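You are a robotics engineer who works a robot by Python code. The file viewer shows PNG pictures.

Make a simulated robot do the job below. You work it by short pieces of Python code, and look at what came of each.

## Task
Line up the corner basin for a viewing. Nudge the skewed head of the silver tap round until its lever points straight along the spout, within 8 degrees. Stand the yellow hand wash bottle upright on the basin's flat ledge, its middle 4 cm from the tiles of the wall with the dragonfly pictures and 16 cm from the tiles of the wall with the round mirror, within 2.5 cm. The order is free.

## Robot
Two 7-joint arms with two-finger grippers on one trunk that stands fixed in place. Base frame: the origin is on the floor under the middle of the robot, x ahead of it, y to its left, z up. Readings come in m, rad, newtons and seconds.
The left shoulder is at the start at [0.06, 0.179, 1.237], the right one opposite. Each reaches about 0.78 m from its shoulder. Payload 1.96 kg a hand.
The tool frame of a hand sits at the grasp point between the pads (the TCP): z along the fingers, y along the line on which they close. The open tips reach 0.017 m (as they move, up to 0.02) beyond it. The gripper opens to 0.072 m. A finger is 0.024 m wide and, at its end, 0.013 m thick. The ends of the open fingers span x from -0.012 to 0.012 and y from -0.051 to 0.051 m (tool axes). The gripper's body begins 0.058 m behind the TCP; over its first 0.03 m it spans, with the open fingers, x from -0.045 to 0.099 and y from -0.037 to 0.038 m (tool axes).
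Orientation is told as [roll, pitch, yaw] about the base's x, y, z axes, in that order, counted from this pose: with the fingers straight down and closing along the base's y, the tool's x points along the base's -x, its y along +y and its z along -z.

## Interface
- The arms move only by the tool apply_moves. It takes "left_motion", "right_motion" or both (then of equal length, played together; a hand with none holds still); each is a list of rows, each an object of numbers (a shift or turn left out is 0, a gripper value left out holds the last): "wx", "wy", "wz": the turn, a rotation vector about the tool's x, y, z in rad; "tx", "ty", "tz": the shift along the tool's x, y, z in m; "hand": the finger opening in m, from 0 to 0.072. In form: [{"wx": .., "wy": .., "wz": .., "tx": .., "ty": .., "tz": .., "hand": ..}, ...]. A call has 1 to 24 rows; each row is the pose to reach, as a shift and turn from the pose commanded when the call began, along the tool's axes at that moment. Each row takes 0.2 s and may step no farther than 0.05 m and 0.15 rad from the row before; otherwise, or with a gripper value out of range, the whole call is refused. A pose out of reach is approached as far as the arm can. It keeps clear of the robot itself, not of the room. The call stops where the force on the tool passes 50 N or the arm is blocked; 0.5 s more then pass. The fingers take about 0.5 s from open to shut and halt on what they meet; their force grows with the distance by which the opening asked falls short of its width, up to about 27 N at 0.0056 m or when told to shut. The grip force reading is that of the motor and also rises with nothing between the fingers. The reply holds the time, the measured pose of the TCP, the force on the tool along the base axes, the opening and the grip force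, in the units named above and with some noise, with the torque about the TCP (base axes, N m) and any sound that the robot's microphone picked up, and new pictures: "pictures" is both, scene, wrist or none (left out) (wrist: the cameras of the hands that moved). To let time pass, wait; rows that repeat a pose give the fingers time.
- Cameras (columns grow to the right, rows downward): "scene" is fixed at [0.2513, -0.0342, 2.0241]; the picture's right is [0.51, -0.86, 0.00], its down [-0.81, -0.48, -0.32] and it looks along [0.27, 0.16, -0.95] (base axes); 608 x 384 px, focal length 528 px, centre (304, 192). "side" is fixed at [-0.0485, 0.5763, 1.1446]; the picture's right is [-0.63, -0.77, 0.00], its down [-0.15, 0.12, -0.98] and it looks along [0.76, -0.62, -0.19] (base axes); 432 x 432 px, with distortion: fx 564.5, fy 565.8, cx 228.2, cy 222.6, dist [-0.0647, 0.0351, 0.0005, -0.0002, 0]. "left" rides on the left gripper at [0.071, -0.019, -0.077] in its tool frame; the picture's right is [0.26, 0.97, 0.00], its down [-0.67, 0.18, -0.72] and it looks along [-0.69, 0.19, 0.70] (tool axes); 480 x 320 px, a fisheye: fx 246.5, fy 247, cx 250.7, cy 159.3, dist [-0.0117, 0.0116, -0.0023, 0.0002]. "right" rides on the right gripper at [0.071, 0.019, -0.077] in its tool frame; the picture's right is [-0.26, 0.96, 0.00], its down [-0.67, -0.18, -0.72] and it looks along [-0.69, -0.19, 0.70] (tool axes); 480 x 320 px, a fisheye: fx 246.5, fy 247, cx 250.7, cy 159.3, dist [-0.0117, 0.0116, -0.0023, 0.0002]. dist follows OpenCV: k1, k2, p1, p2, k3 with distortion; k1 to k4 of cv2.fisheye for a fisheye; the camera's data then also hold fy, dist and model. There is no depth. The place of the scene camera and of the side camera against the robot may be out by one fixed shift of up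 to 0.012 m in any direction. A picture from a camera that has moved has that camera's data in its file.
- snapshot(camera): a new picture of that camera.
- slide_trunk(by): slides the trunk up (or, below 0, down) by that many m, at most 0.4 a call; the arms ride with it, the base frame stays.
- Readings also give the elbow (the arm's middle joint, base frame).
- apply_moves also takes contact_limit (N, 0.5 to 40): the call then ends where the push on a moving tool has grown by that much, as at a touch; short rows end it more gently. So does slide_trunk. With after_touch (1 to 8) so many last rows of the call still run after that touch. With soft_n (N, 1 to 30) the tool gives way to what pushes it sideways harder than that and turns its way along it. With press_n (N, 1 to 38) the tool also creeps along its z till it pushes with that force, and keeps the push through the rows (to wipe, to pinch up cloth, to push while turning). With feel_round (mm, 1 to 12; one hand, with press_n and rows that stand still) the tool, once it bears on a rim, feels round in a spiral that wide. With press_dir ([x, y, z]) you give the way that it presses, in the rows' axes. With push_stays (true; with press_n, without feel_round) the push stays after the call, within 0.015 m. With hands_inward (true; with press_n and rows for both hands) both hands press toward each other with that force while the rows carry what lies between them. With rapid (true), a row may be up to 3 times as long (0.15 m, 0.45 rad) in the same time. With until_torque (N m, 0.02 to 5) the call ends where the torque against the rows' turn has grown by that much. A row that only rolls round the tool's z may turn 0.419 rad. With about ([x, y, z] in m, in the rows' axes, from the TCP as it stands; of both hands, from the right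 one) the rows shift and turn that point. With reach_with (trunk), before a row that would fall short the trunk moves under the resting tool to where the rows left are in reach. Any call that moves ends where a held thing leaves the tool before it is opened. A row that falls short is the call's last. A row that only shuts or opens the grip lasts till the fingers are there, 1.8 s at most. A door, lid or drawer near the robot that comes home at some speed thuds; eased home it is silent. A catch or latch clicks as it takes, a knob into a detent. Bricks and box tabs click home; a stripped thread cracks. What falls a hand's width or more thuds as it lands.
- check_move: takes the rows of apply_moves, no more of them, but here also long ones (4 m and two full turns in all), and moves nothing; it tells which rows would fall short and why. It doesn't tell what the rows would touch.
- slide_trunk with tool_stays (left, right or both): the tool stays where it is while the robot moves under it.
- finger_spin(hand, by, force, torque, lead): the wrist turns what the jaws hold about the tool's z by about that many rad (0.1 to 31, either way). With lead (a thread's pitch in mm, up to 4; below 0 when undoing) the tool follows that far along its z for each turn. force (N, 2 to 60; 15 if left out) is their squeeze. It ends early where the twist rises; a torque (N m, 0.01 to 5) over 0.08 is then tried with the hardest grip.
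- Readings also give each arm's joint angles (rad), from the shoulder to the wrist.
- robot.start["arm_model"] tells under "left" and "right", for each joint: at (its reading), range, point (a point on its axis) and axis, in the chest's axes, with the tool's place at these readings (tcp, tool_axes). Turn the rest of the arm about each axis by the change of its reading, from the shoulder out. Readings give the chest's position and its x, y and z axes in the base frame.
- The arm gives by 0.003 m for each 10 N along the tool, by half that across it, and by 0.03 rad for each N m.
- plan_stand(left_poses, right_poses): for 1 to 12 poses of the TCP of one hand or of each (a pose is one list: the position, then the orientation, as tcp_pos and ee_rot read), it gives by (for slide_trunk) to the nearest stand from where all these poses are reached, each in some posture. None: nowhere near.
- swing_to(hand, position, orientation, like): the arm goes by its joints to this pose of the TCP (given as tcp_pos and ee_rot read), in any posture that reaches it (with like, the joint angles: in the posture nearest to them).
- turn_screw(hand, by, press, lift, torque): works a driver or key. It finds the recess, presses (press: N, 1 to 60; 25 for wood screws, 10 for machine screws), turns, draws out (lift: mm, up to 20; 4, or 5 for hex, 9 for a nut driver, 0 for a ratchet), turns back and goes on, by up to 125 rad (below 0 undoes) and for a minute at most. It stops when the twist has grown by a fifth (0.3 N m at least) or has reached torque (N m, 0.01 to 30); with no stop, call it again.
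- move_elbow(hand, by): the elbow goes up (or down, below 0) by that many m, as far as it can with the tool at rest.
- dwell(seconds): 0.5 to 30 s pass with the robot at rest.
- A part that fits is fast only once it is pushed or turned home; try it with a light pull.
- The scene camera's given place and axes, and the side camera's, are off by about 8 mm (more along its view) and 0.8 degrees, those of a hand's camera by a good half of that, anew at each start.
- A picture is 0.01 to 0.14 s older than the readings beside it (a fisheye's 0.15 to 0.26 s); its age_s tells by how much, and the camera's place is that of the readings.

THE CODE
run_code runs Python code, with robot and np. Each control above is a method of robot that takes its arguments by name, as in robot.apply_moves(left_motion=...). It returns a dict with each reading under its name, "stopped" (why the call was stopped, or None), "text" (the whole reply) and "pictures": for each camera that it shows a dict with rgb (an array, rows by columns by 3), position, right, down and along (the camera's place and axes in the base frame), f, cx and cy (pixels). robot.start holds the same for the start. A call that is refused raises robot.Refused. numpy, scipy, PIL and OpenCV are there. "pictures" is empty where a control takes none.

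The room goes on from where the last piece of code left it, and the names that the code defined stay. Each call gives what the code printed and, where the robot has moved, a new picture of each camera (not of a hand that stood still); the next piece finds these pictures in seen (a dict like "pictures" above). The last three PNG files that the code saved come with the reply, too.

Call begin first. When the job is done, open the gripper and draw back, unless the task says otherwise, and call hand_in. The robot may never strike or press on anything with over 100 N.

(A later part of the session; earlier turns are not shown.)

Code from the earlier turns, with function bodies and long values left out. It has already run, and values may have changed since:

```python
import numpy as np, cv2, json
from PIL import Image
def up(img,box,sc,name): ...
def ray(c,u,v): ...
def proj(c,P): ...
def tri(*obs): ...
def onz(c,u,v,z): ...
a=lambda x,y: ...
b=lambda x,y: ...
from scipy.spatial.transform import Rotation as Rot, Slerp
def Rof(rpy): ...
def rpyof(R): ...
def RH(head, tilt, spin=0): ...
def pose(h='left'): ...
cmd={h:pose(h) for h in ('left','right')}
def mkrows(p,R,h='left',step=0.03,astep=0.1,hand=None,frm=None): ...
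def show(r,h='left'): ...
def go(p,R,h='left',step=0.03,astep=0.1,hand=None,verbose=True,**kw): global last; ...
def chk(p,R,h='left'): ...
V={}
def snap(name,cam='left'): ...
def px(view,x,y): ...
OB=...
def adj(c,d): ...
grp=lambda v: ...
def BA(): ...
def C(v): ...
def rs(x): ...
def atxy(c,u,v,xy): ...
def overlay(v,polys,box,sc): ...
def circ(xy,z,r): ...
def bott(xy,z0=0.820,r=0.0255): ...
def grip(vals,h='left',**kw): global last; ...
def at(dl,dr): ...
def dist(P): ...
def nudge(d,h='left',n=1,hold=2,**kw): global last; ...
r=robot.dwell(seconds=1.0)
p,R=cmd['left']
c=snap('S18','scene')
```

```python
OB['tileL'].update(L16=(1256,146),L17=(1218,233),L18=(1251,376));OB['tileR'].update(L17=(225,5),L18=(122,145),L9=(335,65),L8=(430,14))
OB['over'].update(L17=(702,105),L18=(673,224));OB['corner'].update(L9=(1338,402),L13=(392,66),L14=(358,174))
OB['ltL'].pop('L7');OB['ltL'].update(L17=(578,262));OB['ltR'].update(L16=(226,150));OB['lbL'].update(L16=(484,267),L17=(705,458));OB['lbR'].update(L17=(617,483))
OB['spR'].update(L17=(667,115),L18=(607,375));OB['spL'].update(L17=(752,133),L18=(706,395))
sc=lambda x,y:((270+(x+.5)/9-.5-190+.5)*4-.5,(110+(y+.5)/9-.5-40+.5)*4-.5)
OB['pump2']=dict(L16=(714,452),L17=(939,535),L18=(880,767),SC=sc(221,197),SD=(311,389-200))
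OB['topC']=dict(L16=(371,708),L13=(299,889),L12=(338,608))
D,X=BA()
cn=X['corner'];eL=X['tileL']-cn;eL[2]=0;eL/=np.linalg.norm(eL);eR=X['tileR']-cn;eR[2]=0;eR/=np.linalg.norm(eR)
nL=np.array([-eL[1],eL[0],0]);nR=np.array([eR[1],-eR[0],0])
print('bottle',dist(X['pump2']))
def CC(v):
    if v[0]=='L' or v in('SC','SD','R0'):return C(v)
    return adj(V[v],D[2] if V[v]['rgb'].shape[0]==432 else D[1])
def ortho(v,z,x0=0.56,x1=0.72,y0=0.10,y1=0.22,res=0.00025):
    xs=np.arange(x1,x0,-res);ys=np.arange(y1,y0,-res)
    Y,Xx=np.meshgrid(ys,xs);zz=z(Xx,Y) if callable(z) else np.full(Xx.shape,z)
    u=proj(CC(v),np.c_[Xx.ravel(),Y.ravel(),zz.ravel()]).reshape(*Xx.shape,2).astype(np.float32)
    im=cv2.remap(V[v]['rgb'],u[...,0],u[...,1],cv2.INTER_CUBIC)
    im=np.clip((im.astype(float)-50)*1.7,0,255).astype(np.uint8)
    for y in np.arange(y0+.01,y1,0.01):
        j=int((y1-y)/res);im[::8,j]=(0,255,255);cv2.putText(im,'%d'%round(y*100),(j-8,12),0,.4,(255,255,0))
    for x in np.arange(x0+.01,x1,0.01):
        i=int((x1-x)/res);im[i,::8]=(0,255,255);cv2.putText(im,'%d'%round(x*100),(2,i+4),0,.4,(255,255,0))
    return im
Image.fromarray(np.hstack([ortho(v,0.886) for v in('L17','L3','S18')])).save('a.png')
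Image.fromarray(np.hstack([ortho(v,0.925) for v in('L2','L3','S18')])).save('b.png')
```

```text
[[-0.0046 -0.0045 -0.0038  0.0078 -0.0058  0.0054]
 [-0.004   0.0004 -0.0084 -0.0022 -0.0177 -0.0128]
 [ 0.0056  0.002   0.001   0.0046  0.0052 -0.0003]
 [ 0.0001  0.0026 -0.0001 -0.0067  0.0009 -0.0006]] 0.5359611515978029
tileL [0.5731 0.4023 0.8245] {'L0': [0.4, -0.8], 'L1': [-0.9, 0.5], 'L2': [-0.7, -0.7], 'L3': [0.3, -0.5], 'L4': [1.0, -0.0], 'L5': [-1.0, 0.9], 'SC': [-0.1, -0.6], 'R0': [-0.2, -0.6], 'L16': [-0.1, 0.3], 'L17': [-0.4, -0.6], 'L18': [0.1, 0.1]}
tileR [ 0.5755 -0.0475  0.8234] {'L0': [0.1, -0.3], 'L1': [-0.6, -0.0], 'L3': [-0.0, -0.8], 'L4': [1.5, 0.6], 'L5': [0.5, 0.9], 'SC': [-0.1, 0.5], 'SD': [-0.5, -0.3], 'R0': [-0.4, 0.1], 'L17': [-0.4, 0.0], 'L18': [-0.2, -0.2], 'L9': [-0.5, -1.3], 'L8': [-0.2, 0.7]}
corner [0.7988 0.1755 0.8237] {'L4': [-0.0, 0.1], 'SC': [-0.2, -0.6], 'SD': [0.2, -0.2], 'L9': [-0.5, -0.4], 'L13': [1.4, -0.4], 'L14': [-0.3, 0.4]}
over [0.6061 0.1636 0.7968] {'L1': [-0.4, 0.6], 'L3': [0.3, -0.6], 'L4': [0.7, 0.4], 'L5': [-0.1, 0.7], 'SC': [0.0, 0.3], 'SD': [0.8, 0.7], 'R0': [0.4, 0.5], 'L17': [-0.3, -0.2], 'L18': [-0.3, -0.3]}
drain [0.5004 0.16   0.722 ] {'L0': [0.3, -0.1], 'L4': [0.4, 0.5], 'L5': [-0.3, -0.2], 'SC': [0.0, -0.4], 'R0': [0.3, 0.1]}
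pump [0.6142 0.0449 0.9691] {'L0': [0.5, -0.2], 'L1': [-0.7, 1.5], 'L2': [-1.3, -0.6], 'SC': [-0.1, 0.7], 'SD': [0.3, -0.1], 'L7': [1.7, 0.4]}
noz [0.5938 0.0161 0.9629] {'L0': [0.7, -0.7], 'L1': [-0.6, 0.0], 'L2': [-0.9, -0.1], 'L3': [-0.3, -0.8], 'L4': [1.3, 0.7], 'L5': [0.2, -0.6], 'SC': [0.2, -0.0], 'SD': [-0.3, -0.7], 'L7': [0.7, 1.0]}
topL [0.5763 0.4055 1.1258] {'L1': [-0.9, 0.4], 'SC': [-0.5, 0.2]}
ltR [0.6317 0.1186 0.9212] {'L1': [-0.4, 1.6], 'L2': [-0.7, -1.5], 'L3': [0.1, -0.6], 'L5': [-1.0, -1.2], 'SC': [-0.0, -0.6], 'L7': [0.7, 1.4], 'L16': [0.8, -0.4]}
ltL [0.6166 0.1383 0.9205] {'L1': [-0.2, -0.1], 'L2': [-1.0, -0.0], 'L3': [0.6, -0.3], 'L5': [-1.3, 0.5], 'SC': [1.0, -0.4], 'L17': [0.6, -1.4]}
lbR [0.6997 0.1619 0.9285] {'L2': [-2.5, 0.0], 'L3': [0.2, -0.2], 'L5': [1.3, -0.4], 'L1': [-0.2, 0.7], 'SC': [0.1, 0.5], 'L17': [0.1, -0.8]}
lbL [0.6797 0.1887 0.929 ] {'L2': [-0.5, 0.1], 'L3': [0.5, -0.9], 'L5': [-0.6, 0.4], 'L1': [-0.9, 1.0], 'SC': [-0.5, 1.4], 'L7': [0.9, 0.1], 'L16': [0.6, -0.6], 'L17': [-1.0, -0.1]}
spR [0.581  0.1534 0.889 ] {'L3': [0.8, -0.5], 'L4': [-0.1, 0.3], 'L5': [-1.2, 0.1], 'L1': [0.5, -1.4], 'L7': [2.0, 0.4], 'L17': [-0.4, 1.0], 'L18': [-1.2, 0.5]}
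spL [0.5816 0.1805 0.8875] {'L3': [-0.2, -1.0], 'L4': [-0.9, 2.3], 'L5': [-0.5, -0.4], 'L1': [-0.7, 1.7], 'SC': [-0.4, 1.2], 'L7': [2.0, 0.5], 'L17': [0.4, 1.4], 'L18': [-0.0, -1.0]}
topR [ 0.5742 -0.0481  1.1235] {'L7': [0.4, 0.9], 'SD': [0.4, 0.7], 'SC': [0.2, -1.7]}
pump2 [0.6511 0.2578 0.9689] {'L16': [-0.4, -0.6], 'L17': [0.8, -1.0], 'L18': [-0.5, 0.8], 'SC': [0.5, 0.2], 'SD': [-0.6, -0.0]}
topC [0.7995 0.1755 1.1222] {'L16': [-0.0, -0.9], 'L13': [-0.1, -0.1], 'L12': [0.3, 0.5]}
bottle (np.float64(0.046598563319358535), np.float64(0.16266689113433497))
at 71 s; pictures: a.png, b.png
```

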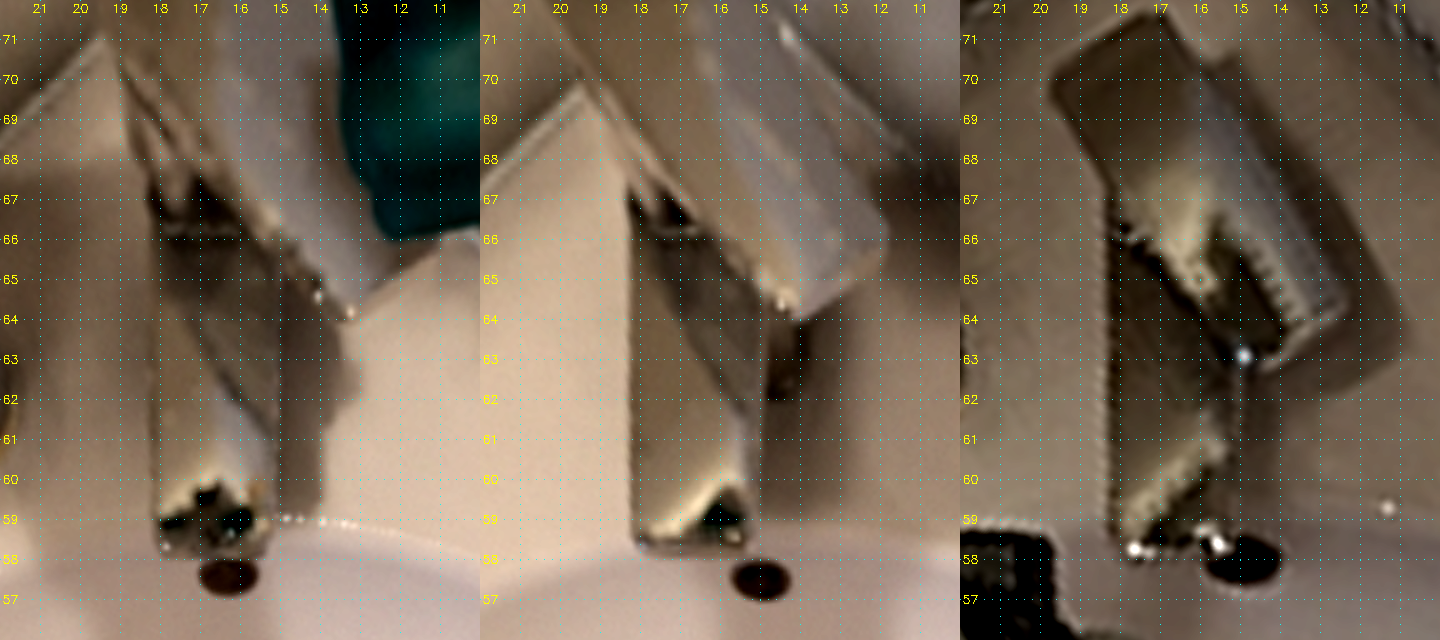

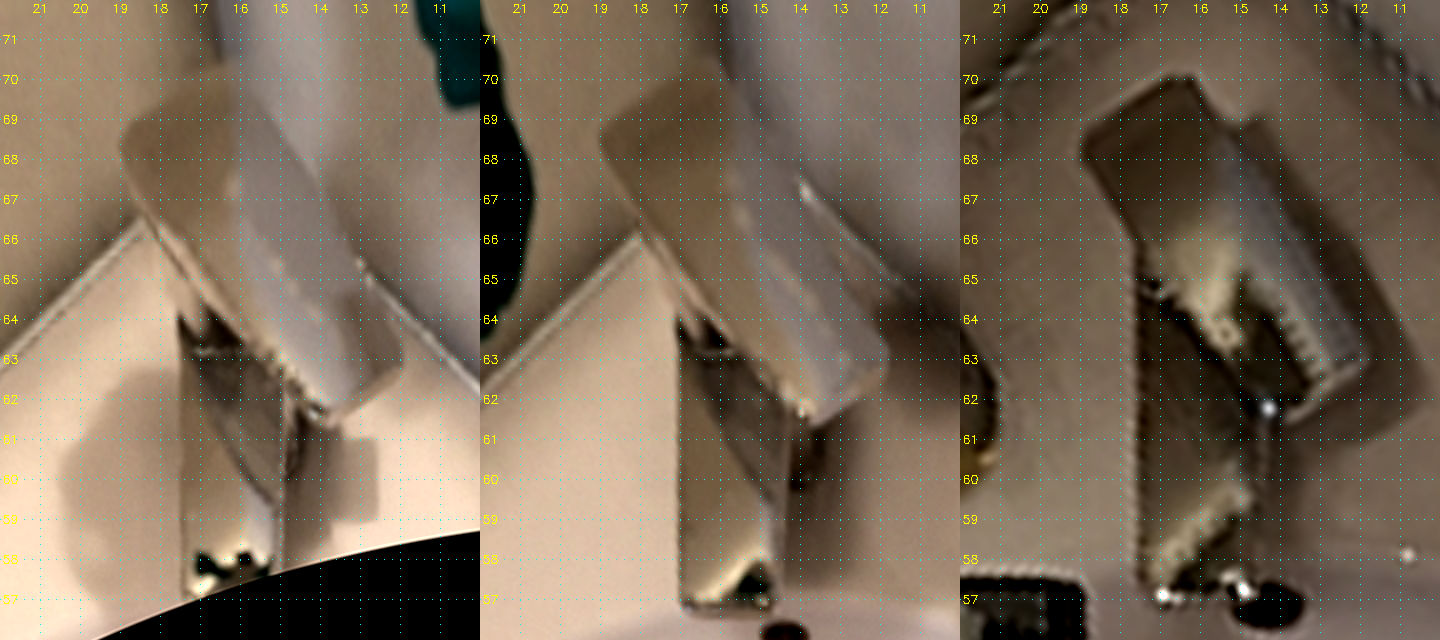

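```python
PV=np.array([0.677,0.1665])
go([0.55,0.13,1.0],RH(8,25),step=0.02,astep=0.08)
grip([0.0,0.0,0.0,0.0])
Rn=RH(15,35)
go([0.622,0.084,0.965],Rn,step=0.015,astep=0.08)
c=snap('L19');up(c['rgb'],(0,0,480,320),3,'a.png')
c=snap('D19','side');up(c['rgb'],(60,150,300,360),5,'b.png')
c=snap('S19','scene');up(c['rgb'],(290,120,400,230),9,'c.png')
```

```text
t 72.8 stop None pos [0.5491, 0.1295, 0.9981] rot [0.004, -0.439, 0.141] F [0.1, 0.1, -0.2] T [0.0, 0.01, 0.0] gap 0.0704 0.1 elb [0.2521, 0.084, 1.4013] q [-0.506, 0.798, -0.428, 1.801, 0.658, 0.215, -0.218] chest [0.0021, -0.0007, 1.2346]
t 74.5 stop None pos [0.5498, 0.1281, 0.999] rot [0.004, -0.438, 0.141] F [0.2, 0.2, 0.2] T [0.01, 0.03, 0.0] gap 0.0001 25.6 elb [0.2541, 0.0866, 1.4022] q [-0.508, 0.798, -0.431, 1.799, 0.658, 0.218, -0.216] chest [0.0021, 0.0006, 1.234]
t 76.4 stop None pos [0.6207, 0.0814, 0.9639] rot [0.005, -0.617, 0.256] F [-0.6, 0.0, 1.3] T [0.01, -0.03, 0.03] gap 0.0001 24.8 elb [0.2694, 0.0214, 1.3151] q [-0.716, 1.166, -0.642, 1.442, 0.747, 0.208, 0.124] chest [0.0023, 0.0003, 1.234]
at 78 s; pictures: scene, left, side, a.png, b.png, c.png
```

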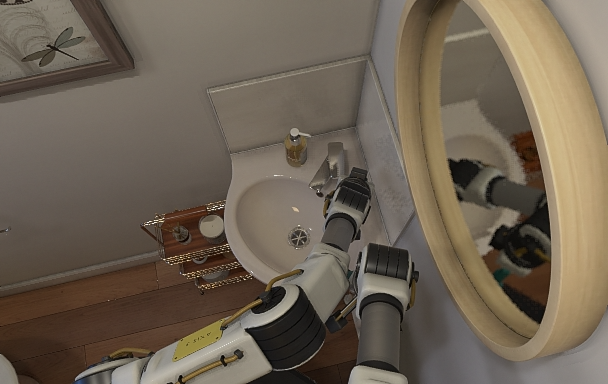

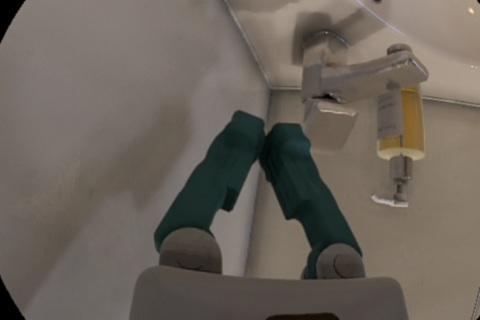

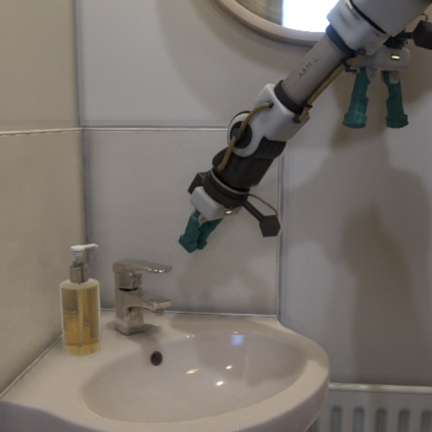

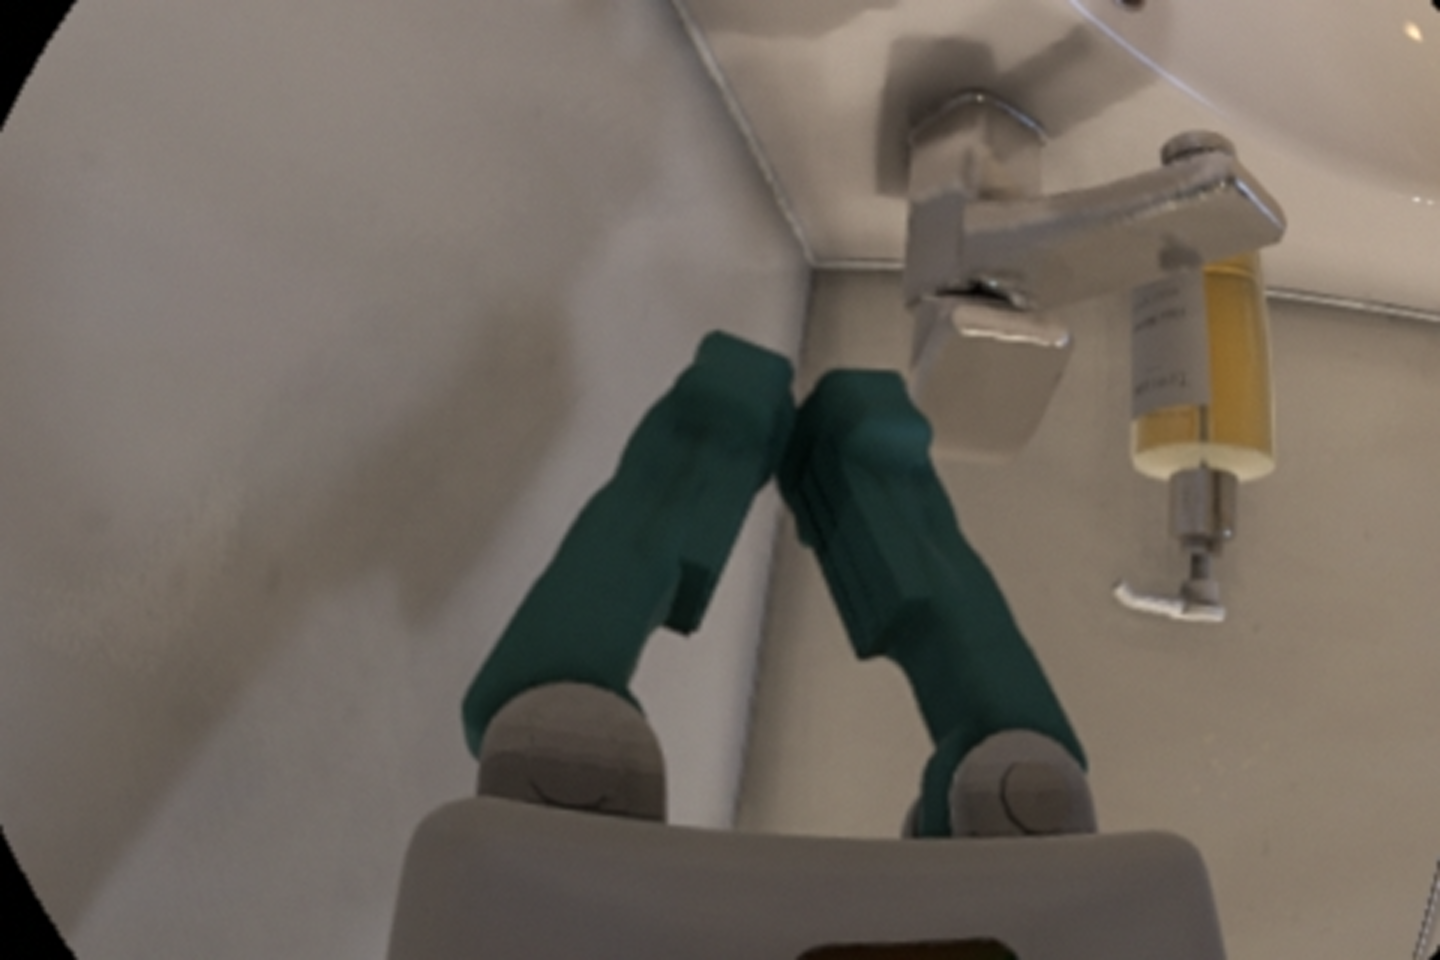

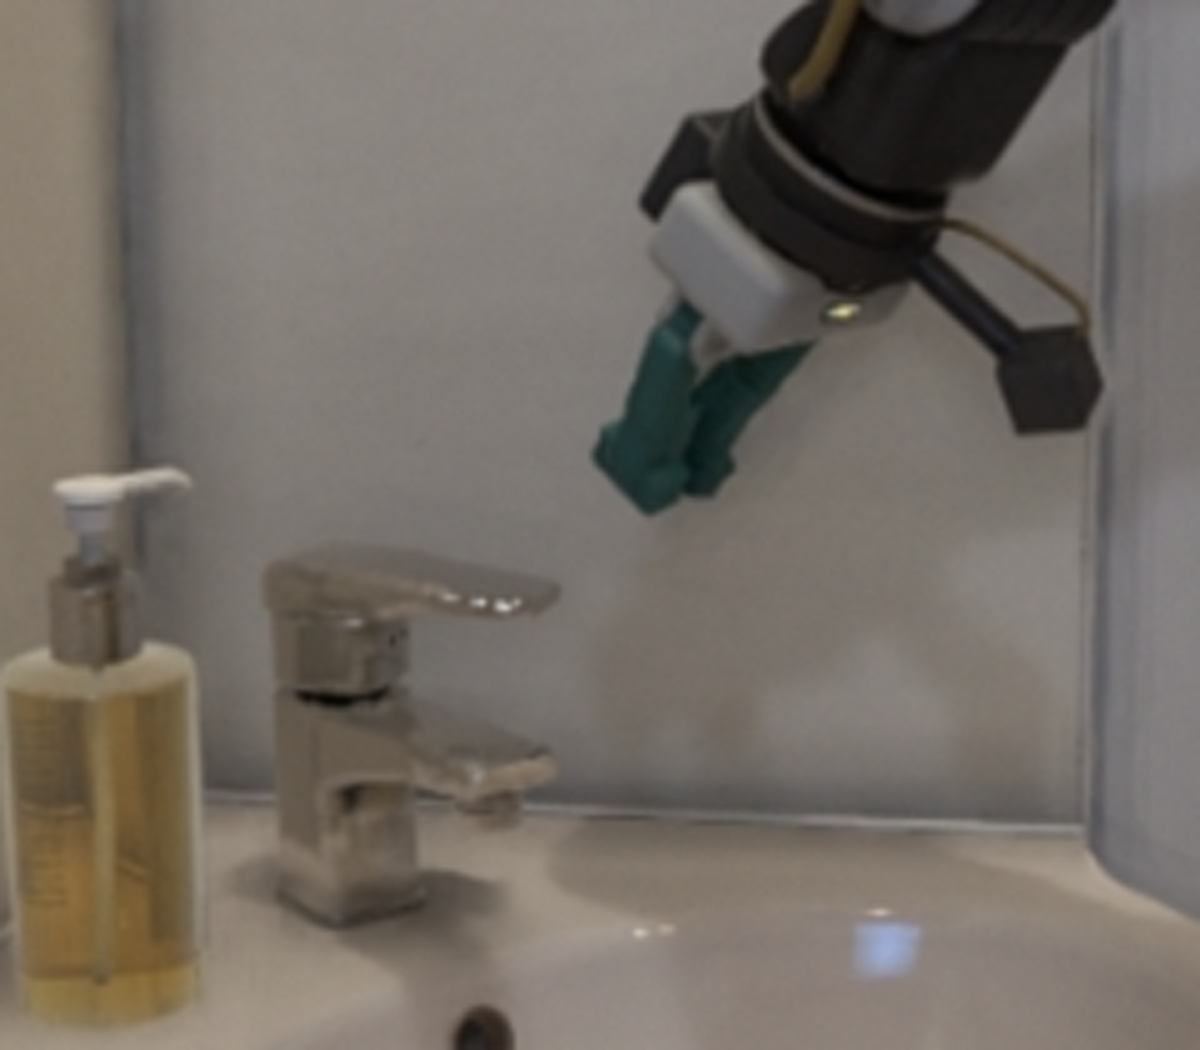

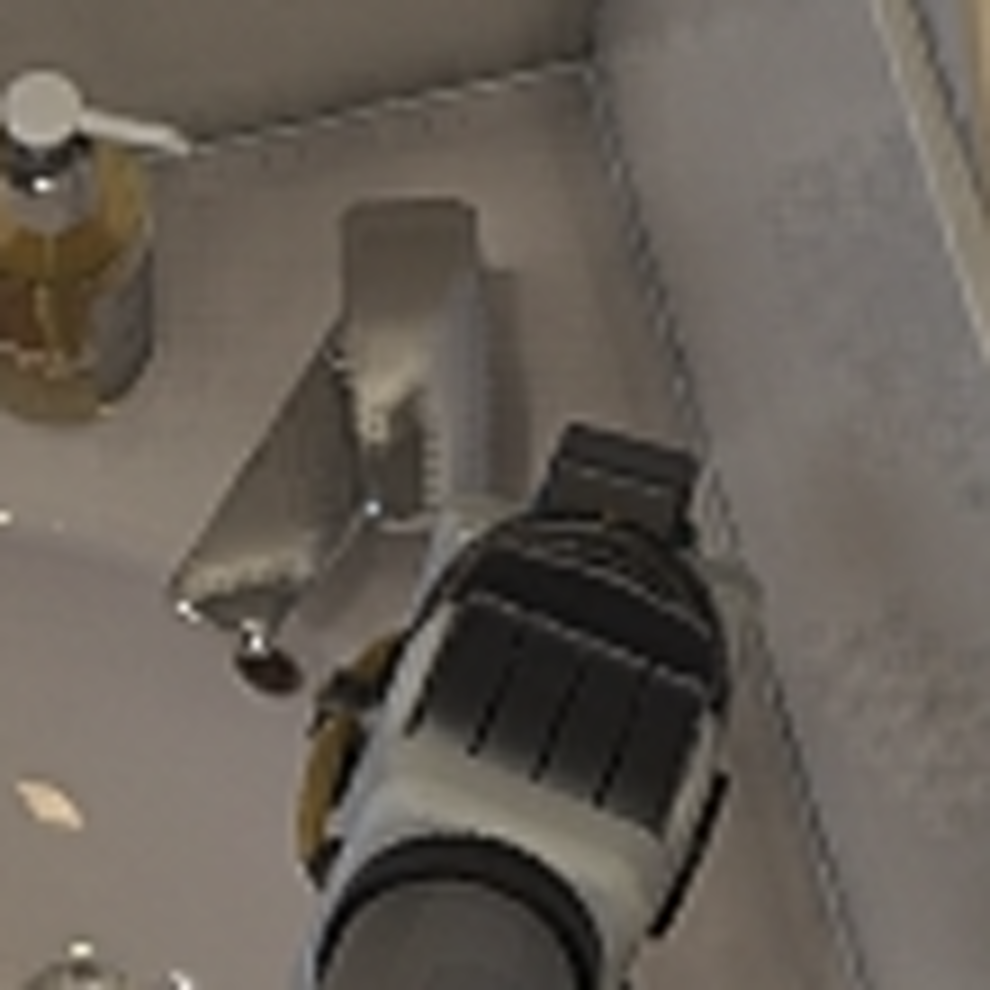

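```python
pr,Rr=cmd['right']
chk([0.31,-0.125,1.146],Rr,'right')
go([0.31,-0.125,1.146],Rr,'right',step=0.015)
last=robot.move_elbow(hand='left',by=0.04);show(last);print(last['text'][-300:])
```

```text
every row is in reach
t 80.7 stop None pos [0.3083, -0.1264, 1.1467] rot [-0.002, 0.002, -0.001] F [0.6, -0.7, -0.2] T [0.03, 0.03, 0.04] gap 0.0718 0.0 elb [0.0478, -0.1884, 1.5055] q [-0.335, -0.176, -0.117, 2.426, -0.028, 0.892, 0.237] chest [0.0015, -0.0, 1.2345]
t 82.5 stop None pos [0.6209, 0.0815, 0.9637] rot [0.004, -0.617, 0.256] F [0.2, 0.0, -0.2] T [0.0, -0.02, 0.02] gap 0.0001 25.1 elb [0.2914, 0.0812, 1.3406] q [-0.424, 1.049, -0.218, 1.438, -0.819, 0.216, 1.386] chest [0.0024, -0.0012, 1.2354]
ight_finger_force: 0.0
right_joint angles: [-0.335, -0.175, -0.117, 2.426, -0.026, 0.888, 0.237]
right_elbow: [0.0513, -0.186, 1.5059]
trunk travel left (down, up): [-0.779, 0.211]
chest position: [0.0024, -0.0012, 1.2354]
chest axes: [[1.0, 0.0, -0.0018], [0.0, 1.0, 0.0003], [0.0018, -0.0003, 1.0]]
at 83 s; pictures: scene, right, side
```

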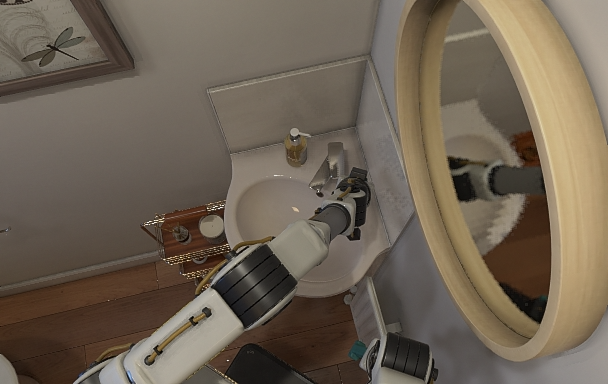

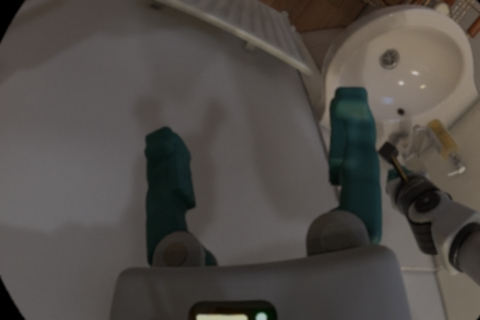

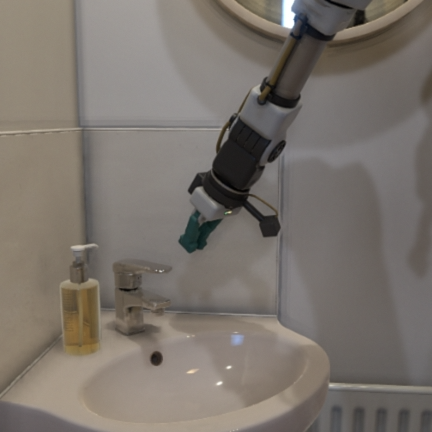

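```python
c=C('L19');p,R=pose()
for uv in[(903,375),(932,435),(960,530),(995,580),(715,332),(680,380),(797,410)]:
    o,d=ray(c,*px('L19',*uv));o=R.T@(o-p);d=R.T@d
    print(uv,[o+d*(x-o[0])/d[0] for x in(0.012,0.0)])
Rn=RH(12,24)
go([0.632,0.085,0.955],Rn,step=0.008,astep=0.04)
go([0.635,0.087,0.926],Rn,step=0.006,contact_limit=3)
c=snap('L20');up(c['rgb'],(0,0,480,320),3,'a.png')
c=snap('D20','side');up(c['rgb'],(60,150,300,360),5,'b.png')
```

```text
(903, 375) [array([0.012 , 0.0159, 0.0164]), array([0.    , 0.0238, 0.0344])]
(932, 435) [array([0.012 , 0.0184, 0.0027]), array([0.    , 0.0268, 0.018 ])]
(960, 530) [array([ 0.012 ,  0.0191, -0.0157]), array([ 0.    ,  0.0276, -0.0039])]
(995, 580) [array([ 0.012 ,  0.0227, -0.0234]), array([ 0.    ,  0.0319, -0.013 ])]
(715, 332) [array([ 0.012 , -0.0151,  0.0166]), array([ 0.    , -0.0131,  0.0346])]
(680, 380) [array([ 0.012 , -0.0195,  0.0031]), array([ 0.    , -0.0183,  0.0186])]
(797, 410) [array([ 0.012 , -0.0027,  0.0018]), array([0.    , 0.0016, 0.0169])]
t 84.0 stop None pos [0.6309, 0.0838, 0.9538] rot [0.004, -0.422, 0.209] F [-0.2, -0.5, -0.3] T [0.0, -0.02, 0.02] gap 0.0001 25.0 elb [0.3158, 0.1437, 1.3221] q [-0.112, 1.131, 0.173, 1.225, -0.705, 0.487, 0.946] chest [0.0025, -0.0009, 1.2353]
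t 85.7 stop None pos [0.6353, 0.0858, 0.9249] rot [0.004, -0.422, 0.209] F [-1.0, -0.8, -0.1] T [0.02, -0.03, 0.0] gap 0.0001 25.3 elb [0.3227, 0.1409, 1.2936] q [-0.12, 1.222, 0.157, 1.152, -0.707, 0.463, 0.946] chest [0.0026, -0.001, 1.2353]
at 87 s; pictures: scene, left, side, a.png, b.png
```

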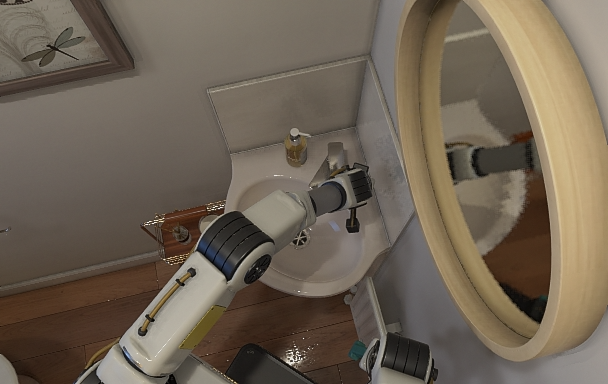

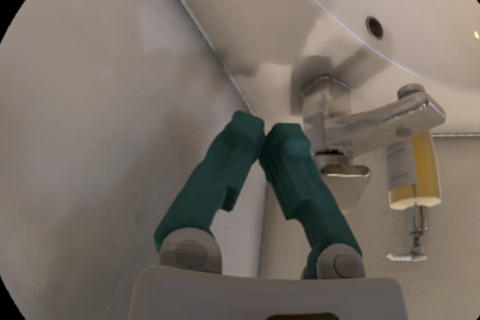

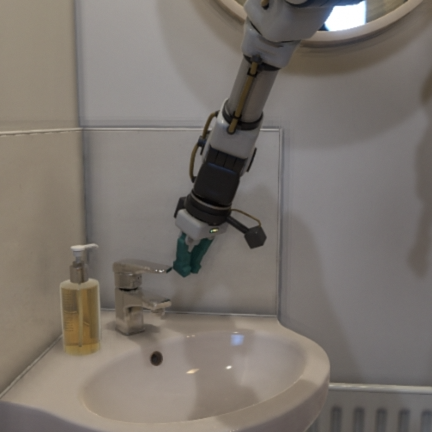

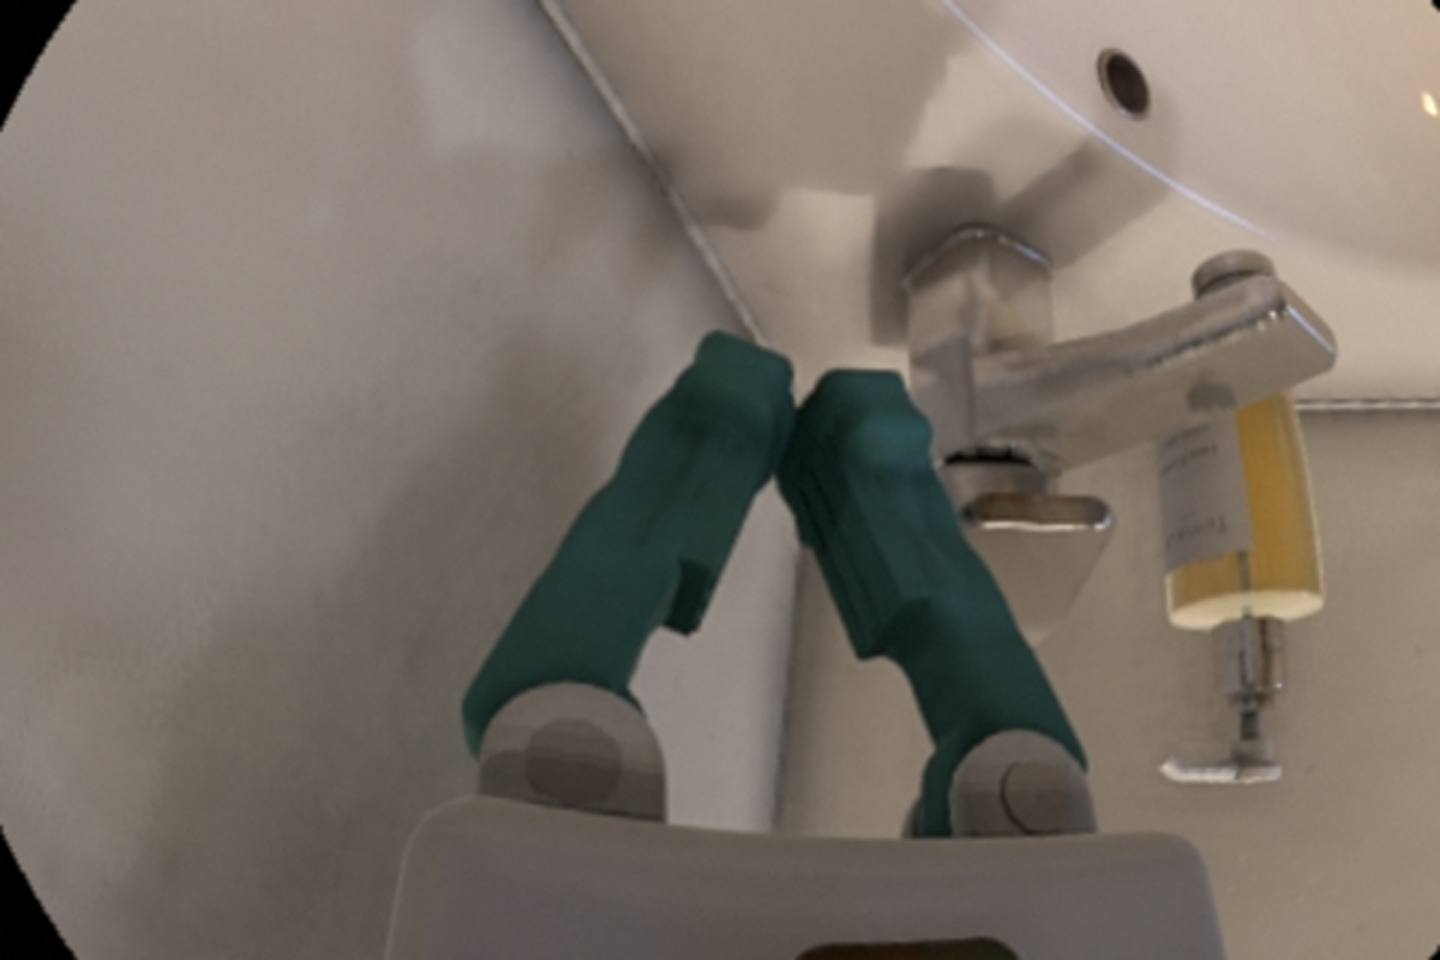

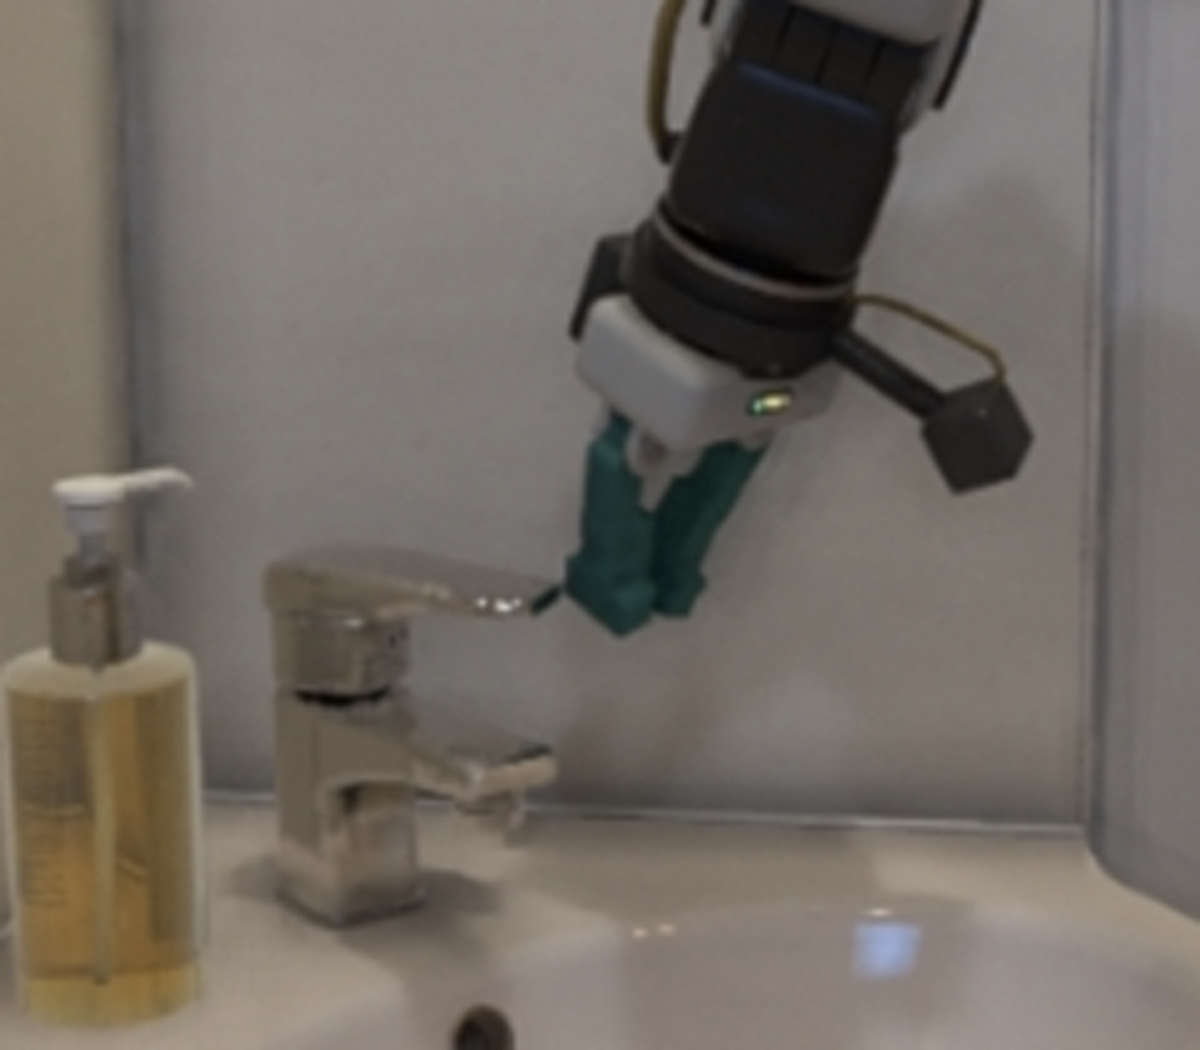

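```python
def arcpose(th,z=0.923):
    h=np.clip(12*th/34.6,0,12);hr=np.radians(h);t=np.radians(th+11.5)
    c=PV-0.067*np.array([np.cos(t),np.sin(t)])
    xy=c-0.0185*np.array([-np.sin(hr),np.cos(hr)])+0.003*np.array([np.cos(hr),np.sin(hr)])
    return np.r_[xy,z],RH(h,24)
def arc(ths,**kw):
    global last
    p0,Ra=cmd['left'];rows=[]
    for th in ths:
        p,R=arcpose(th)
        rows.append(dict(zip(('tx','ty','tz','wx','wy','wz'),map(float,np.r_[Ra.T@(p-p0),Rot.from_matrix(Ra.T@R).as_rotvec()]))))
    last=robot.apply_moves(left_motion=rows,**kw);show(last)
    cmd['left']=(p,R) if last['stopped'] is None else pose()
print(arcpose(34.6)[0],arcpose(0)[0])
p,R=arcpose(34.6)
go(p+[0.002,-0.008,0],R,step=0.003,contact_limit=3)
arc(np.arange(36,19.9,-2),contact_limit=8)
r=robot.dwell(seconds=0.6);print(r['left_contact_force'],r['left_ft_torque'])
c=snap('L21');up(c['rgb'],(0,0,480,320),3,'a.png')
c=snap('D21','side');up(c['rgb'],(60,150,300,360),5,'b.png')
```

```text
[0.6373 0.1008 0.923 ] [0.6143 0.1346 0.923 ]
t 87.8 stop None pos [0.6401, 0.093, 0.9215] rot [0.004, -0.421, 0.211] F [-0.2, 0.5, 0.0] T [0.04, -0.02, 0.02] gap 0.0001 24.9 elb [0.3214, 0.1443, 1.2883] q [-0.105, 1.243, 0.166, 1.121, -0.702, 0.469, 0.922] chest [0.0025, -0.0009, 1.2353]
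t 90.1 stop None pos [0.6233, 0.1118, 0.9229] rot [0.005, -0.42, 0.121] F [-0.6, -2.1, 0.2] T [0.02, 0.0, -0.01] gap 0.0001 25.0 elb [0.3215, 0.1634, 1.3057] q [-0.042, 1.175, 0.176, 1.264, -0.73, 0.375, 0.84] chest [0.0025, -0.0012, 1.2354]
[0.9, -2.1, 0.0] [-0.01, 0.02, -0.03]
at 92 s; pictures: scene, left, side, a.png, b.png
```

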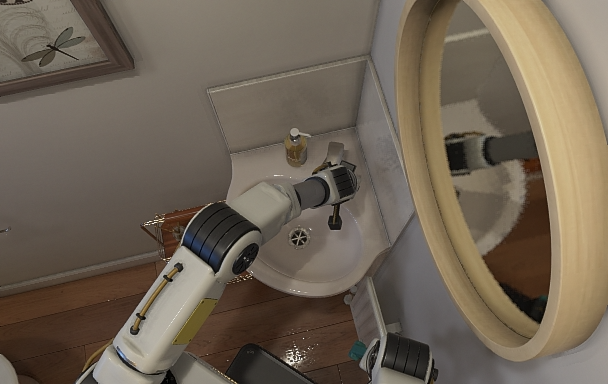

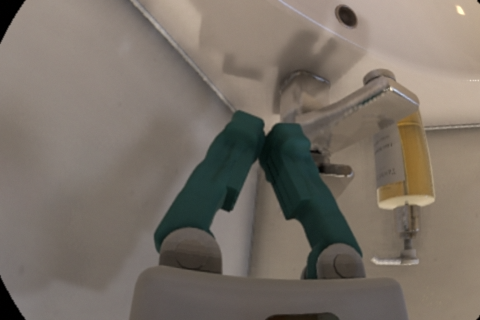

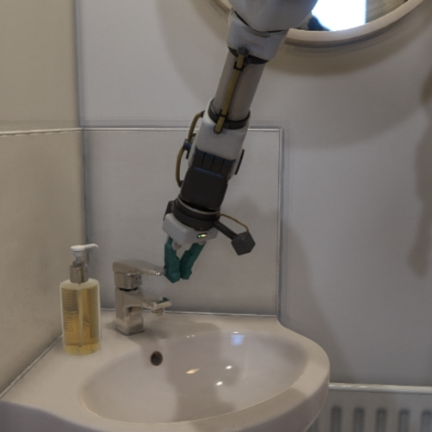

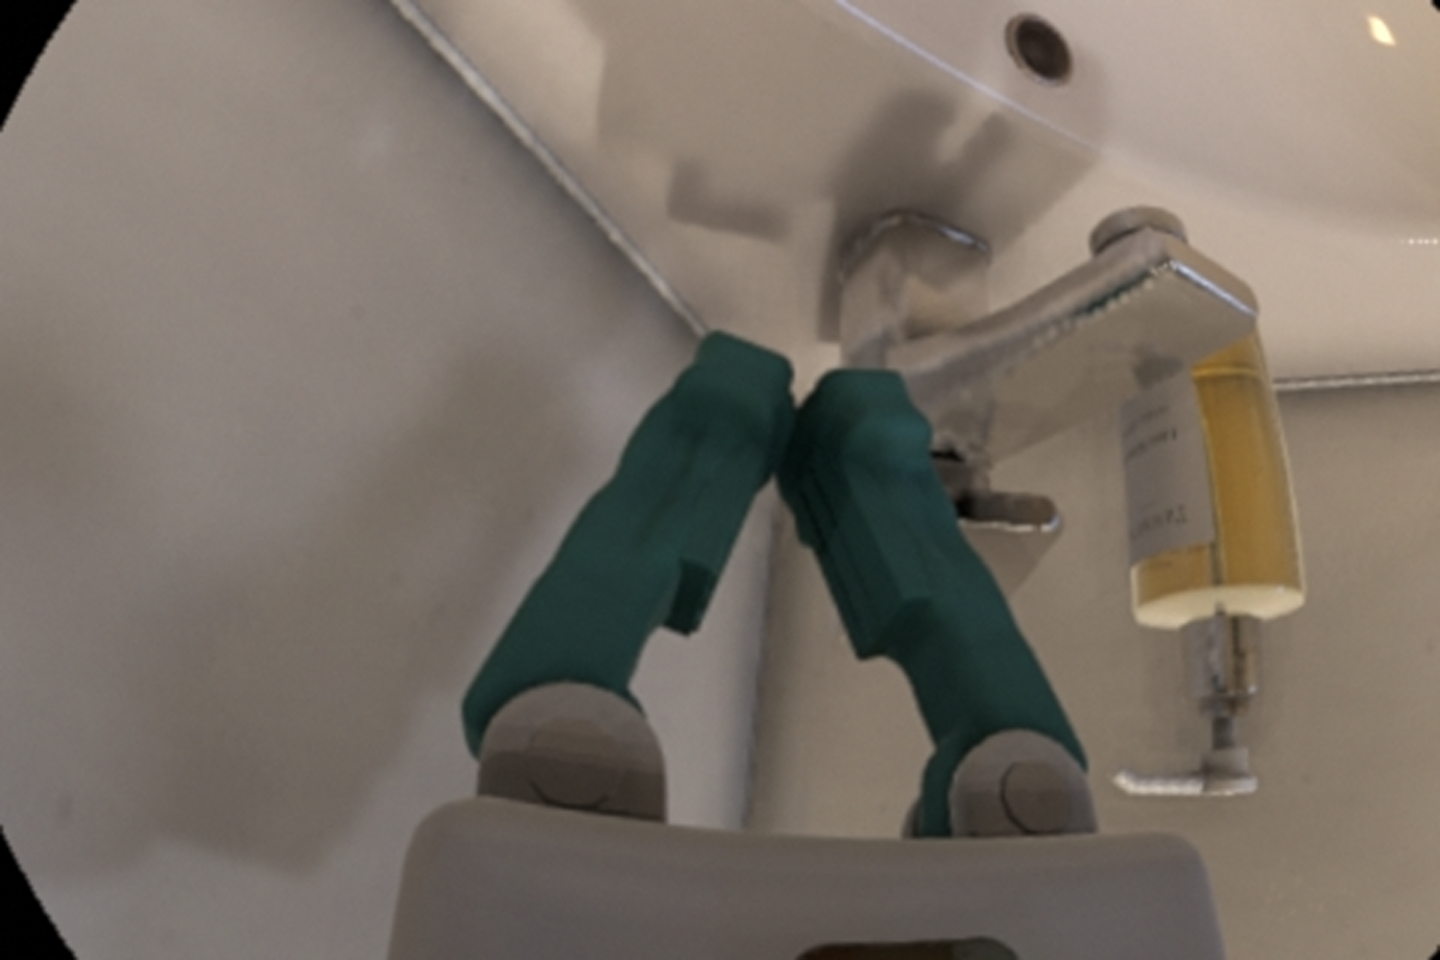

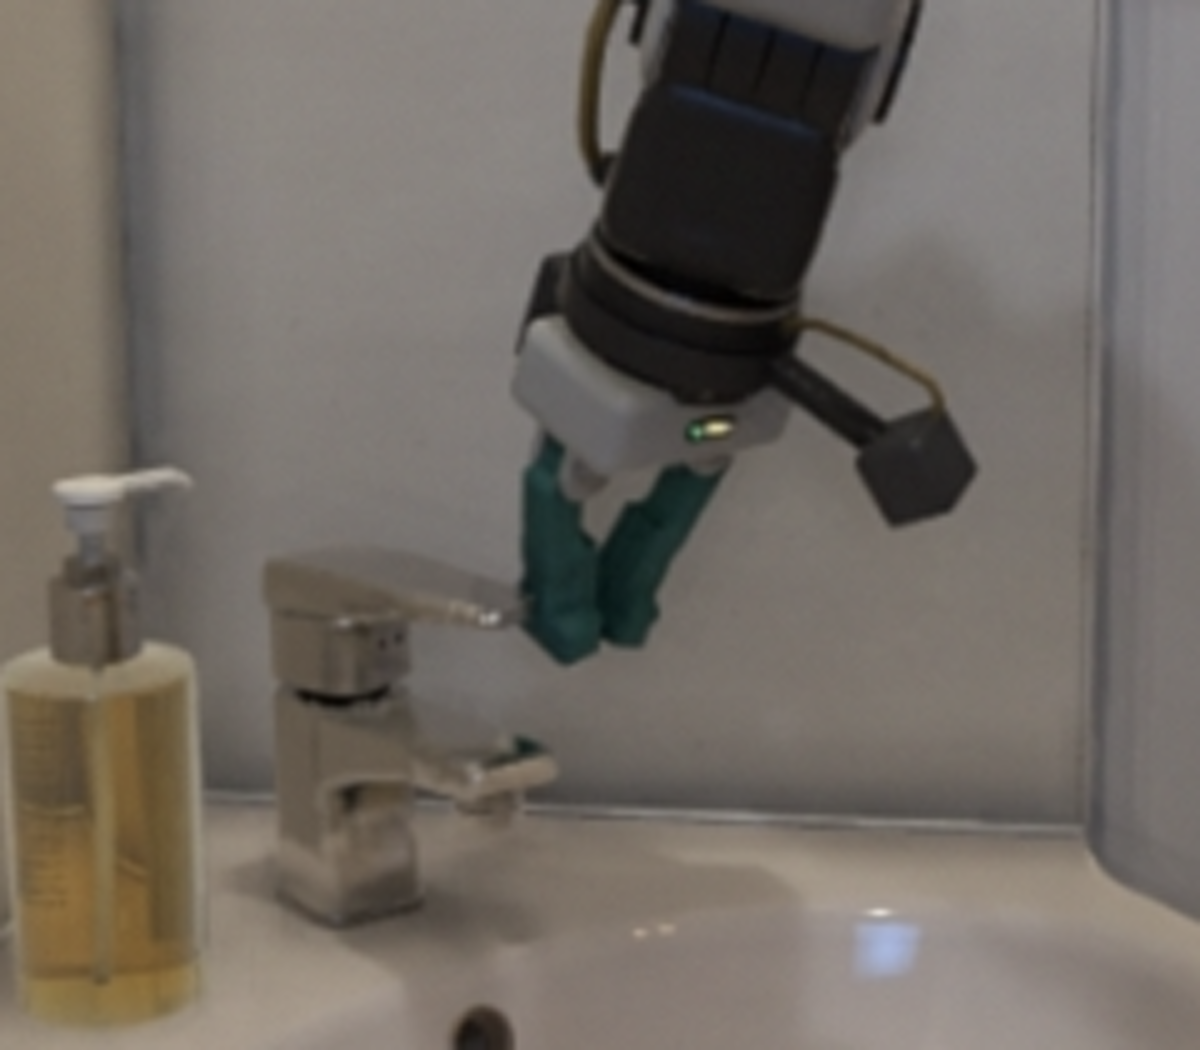

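```python
def levang(v,x,y,r=None):
    o,d=ray(C(v),*px(v,x,y))
    # hit of the ray with the cylinder of the tip corner
    r=0.0675;oo=o[:2]-PV;A=d[:2]@d[:2];Bq=oo@d[:2];t=(-Bq-np.sqrt(Bq*Bq-A*(oo@oo-r*r)))/A
    P=o+t*d;return np.degrees(np.arctan2(PV[1]-P[1],PV[0]-P[0])),P
print(levang('L20',1112,518),levang('L20',960,518),levang('L21',1062,518))
arc(np.arange(18,5.9,-2),contact_limit=8)
r=robot.dwell(seconds=0.6);print(r['left_contact_force'],r['left_ft_torque'])
c=snap('L22');up(c['rgb'],(0,0,480,320),3,'a.png')
c=snap('D22','side');up(c['rgb'],(60,150,300,360),5,'b.png')
```

```text
(np.float64(23.63983372393937), array([0.6152, 0.1394, 0.9225])) (np.float64(46.4890842175493), array([0.6305, 0.1175, 0.9234])) (np.float64(10.800492852658346), array([0.6107, 0.1539, 0.9221]))
t 93.6 stop None pos [0.6149, 0.127, 0.9231] rot [0.007, -0.42, 0.037] F [-1.5, -2.7, 0.5] T [0.0, -0.01, 0.03] gap 0.0001 25.0 elb [0.3216, 0.1775, 1.3154] q [0.026, 1.147, 0.208, 1.337, -0.756, 0.319, 0.74] chest [0.002, -0.0012, 1.2354]
[-2.8, -3.2, 0.9] [-0.03, 0.03, 0.03]
at 95 s; pictures: scene, left, side, a.png, b.png
```

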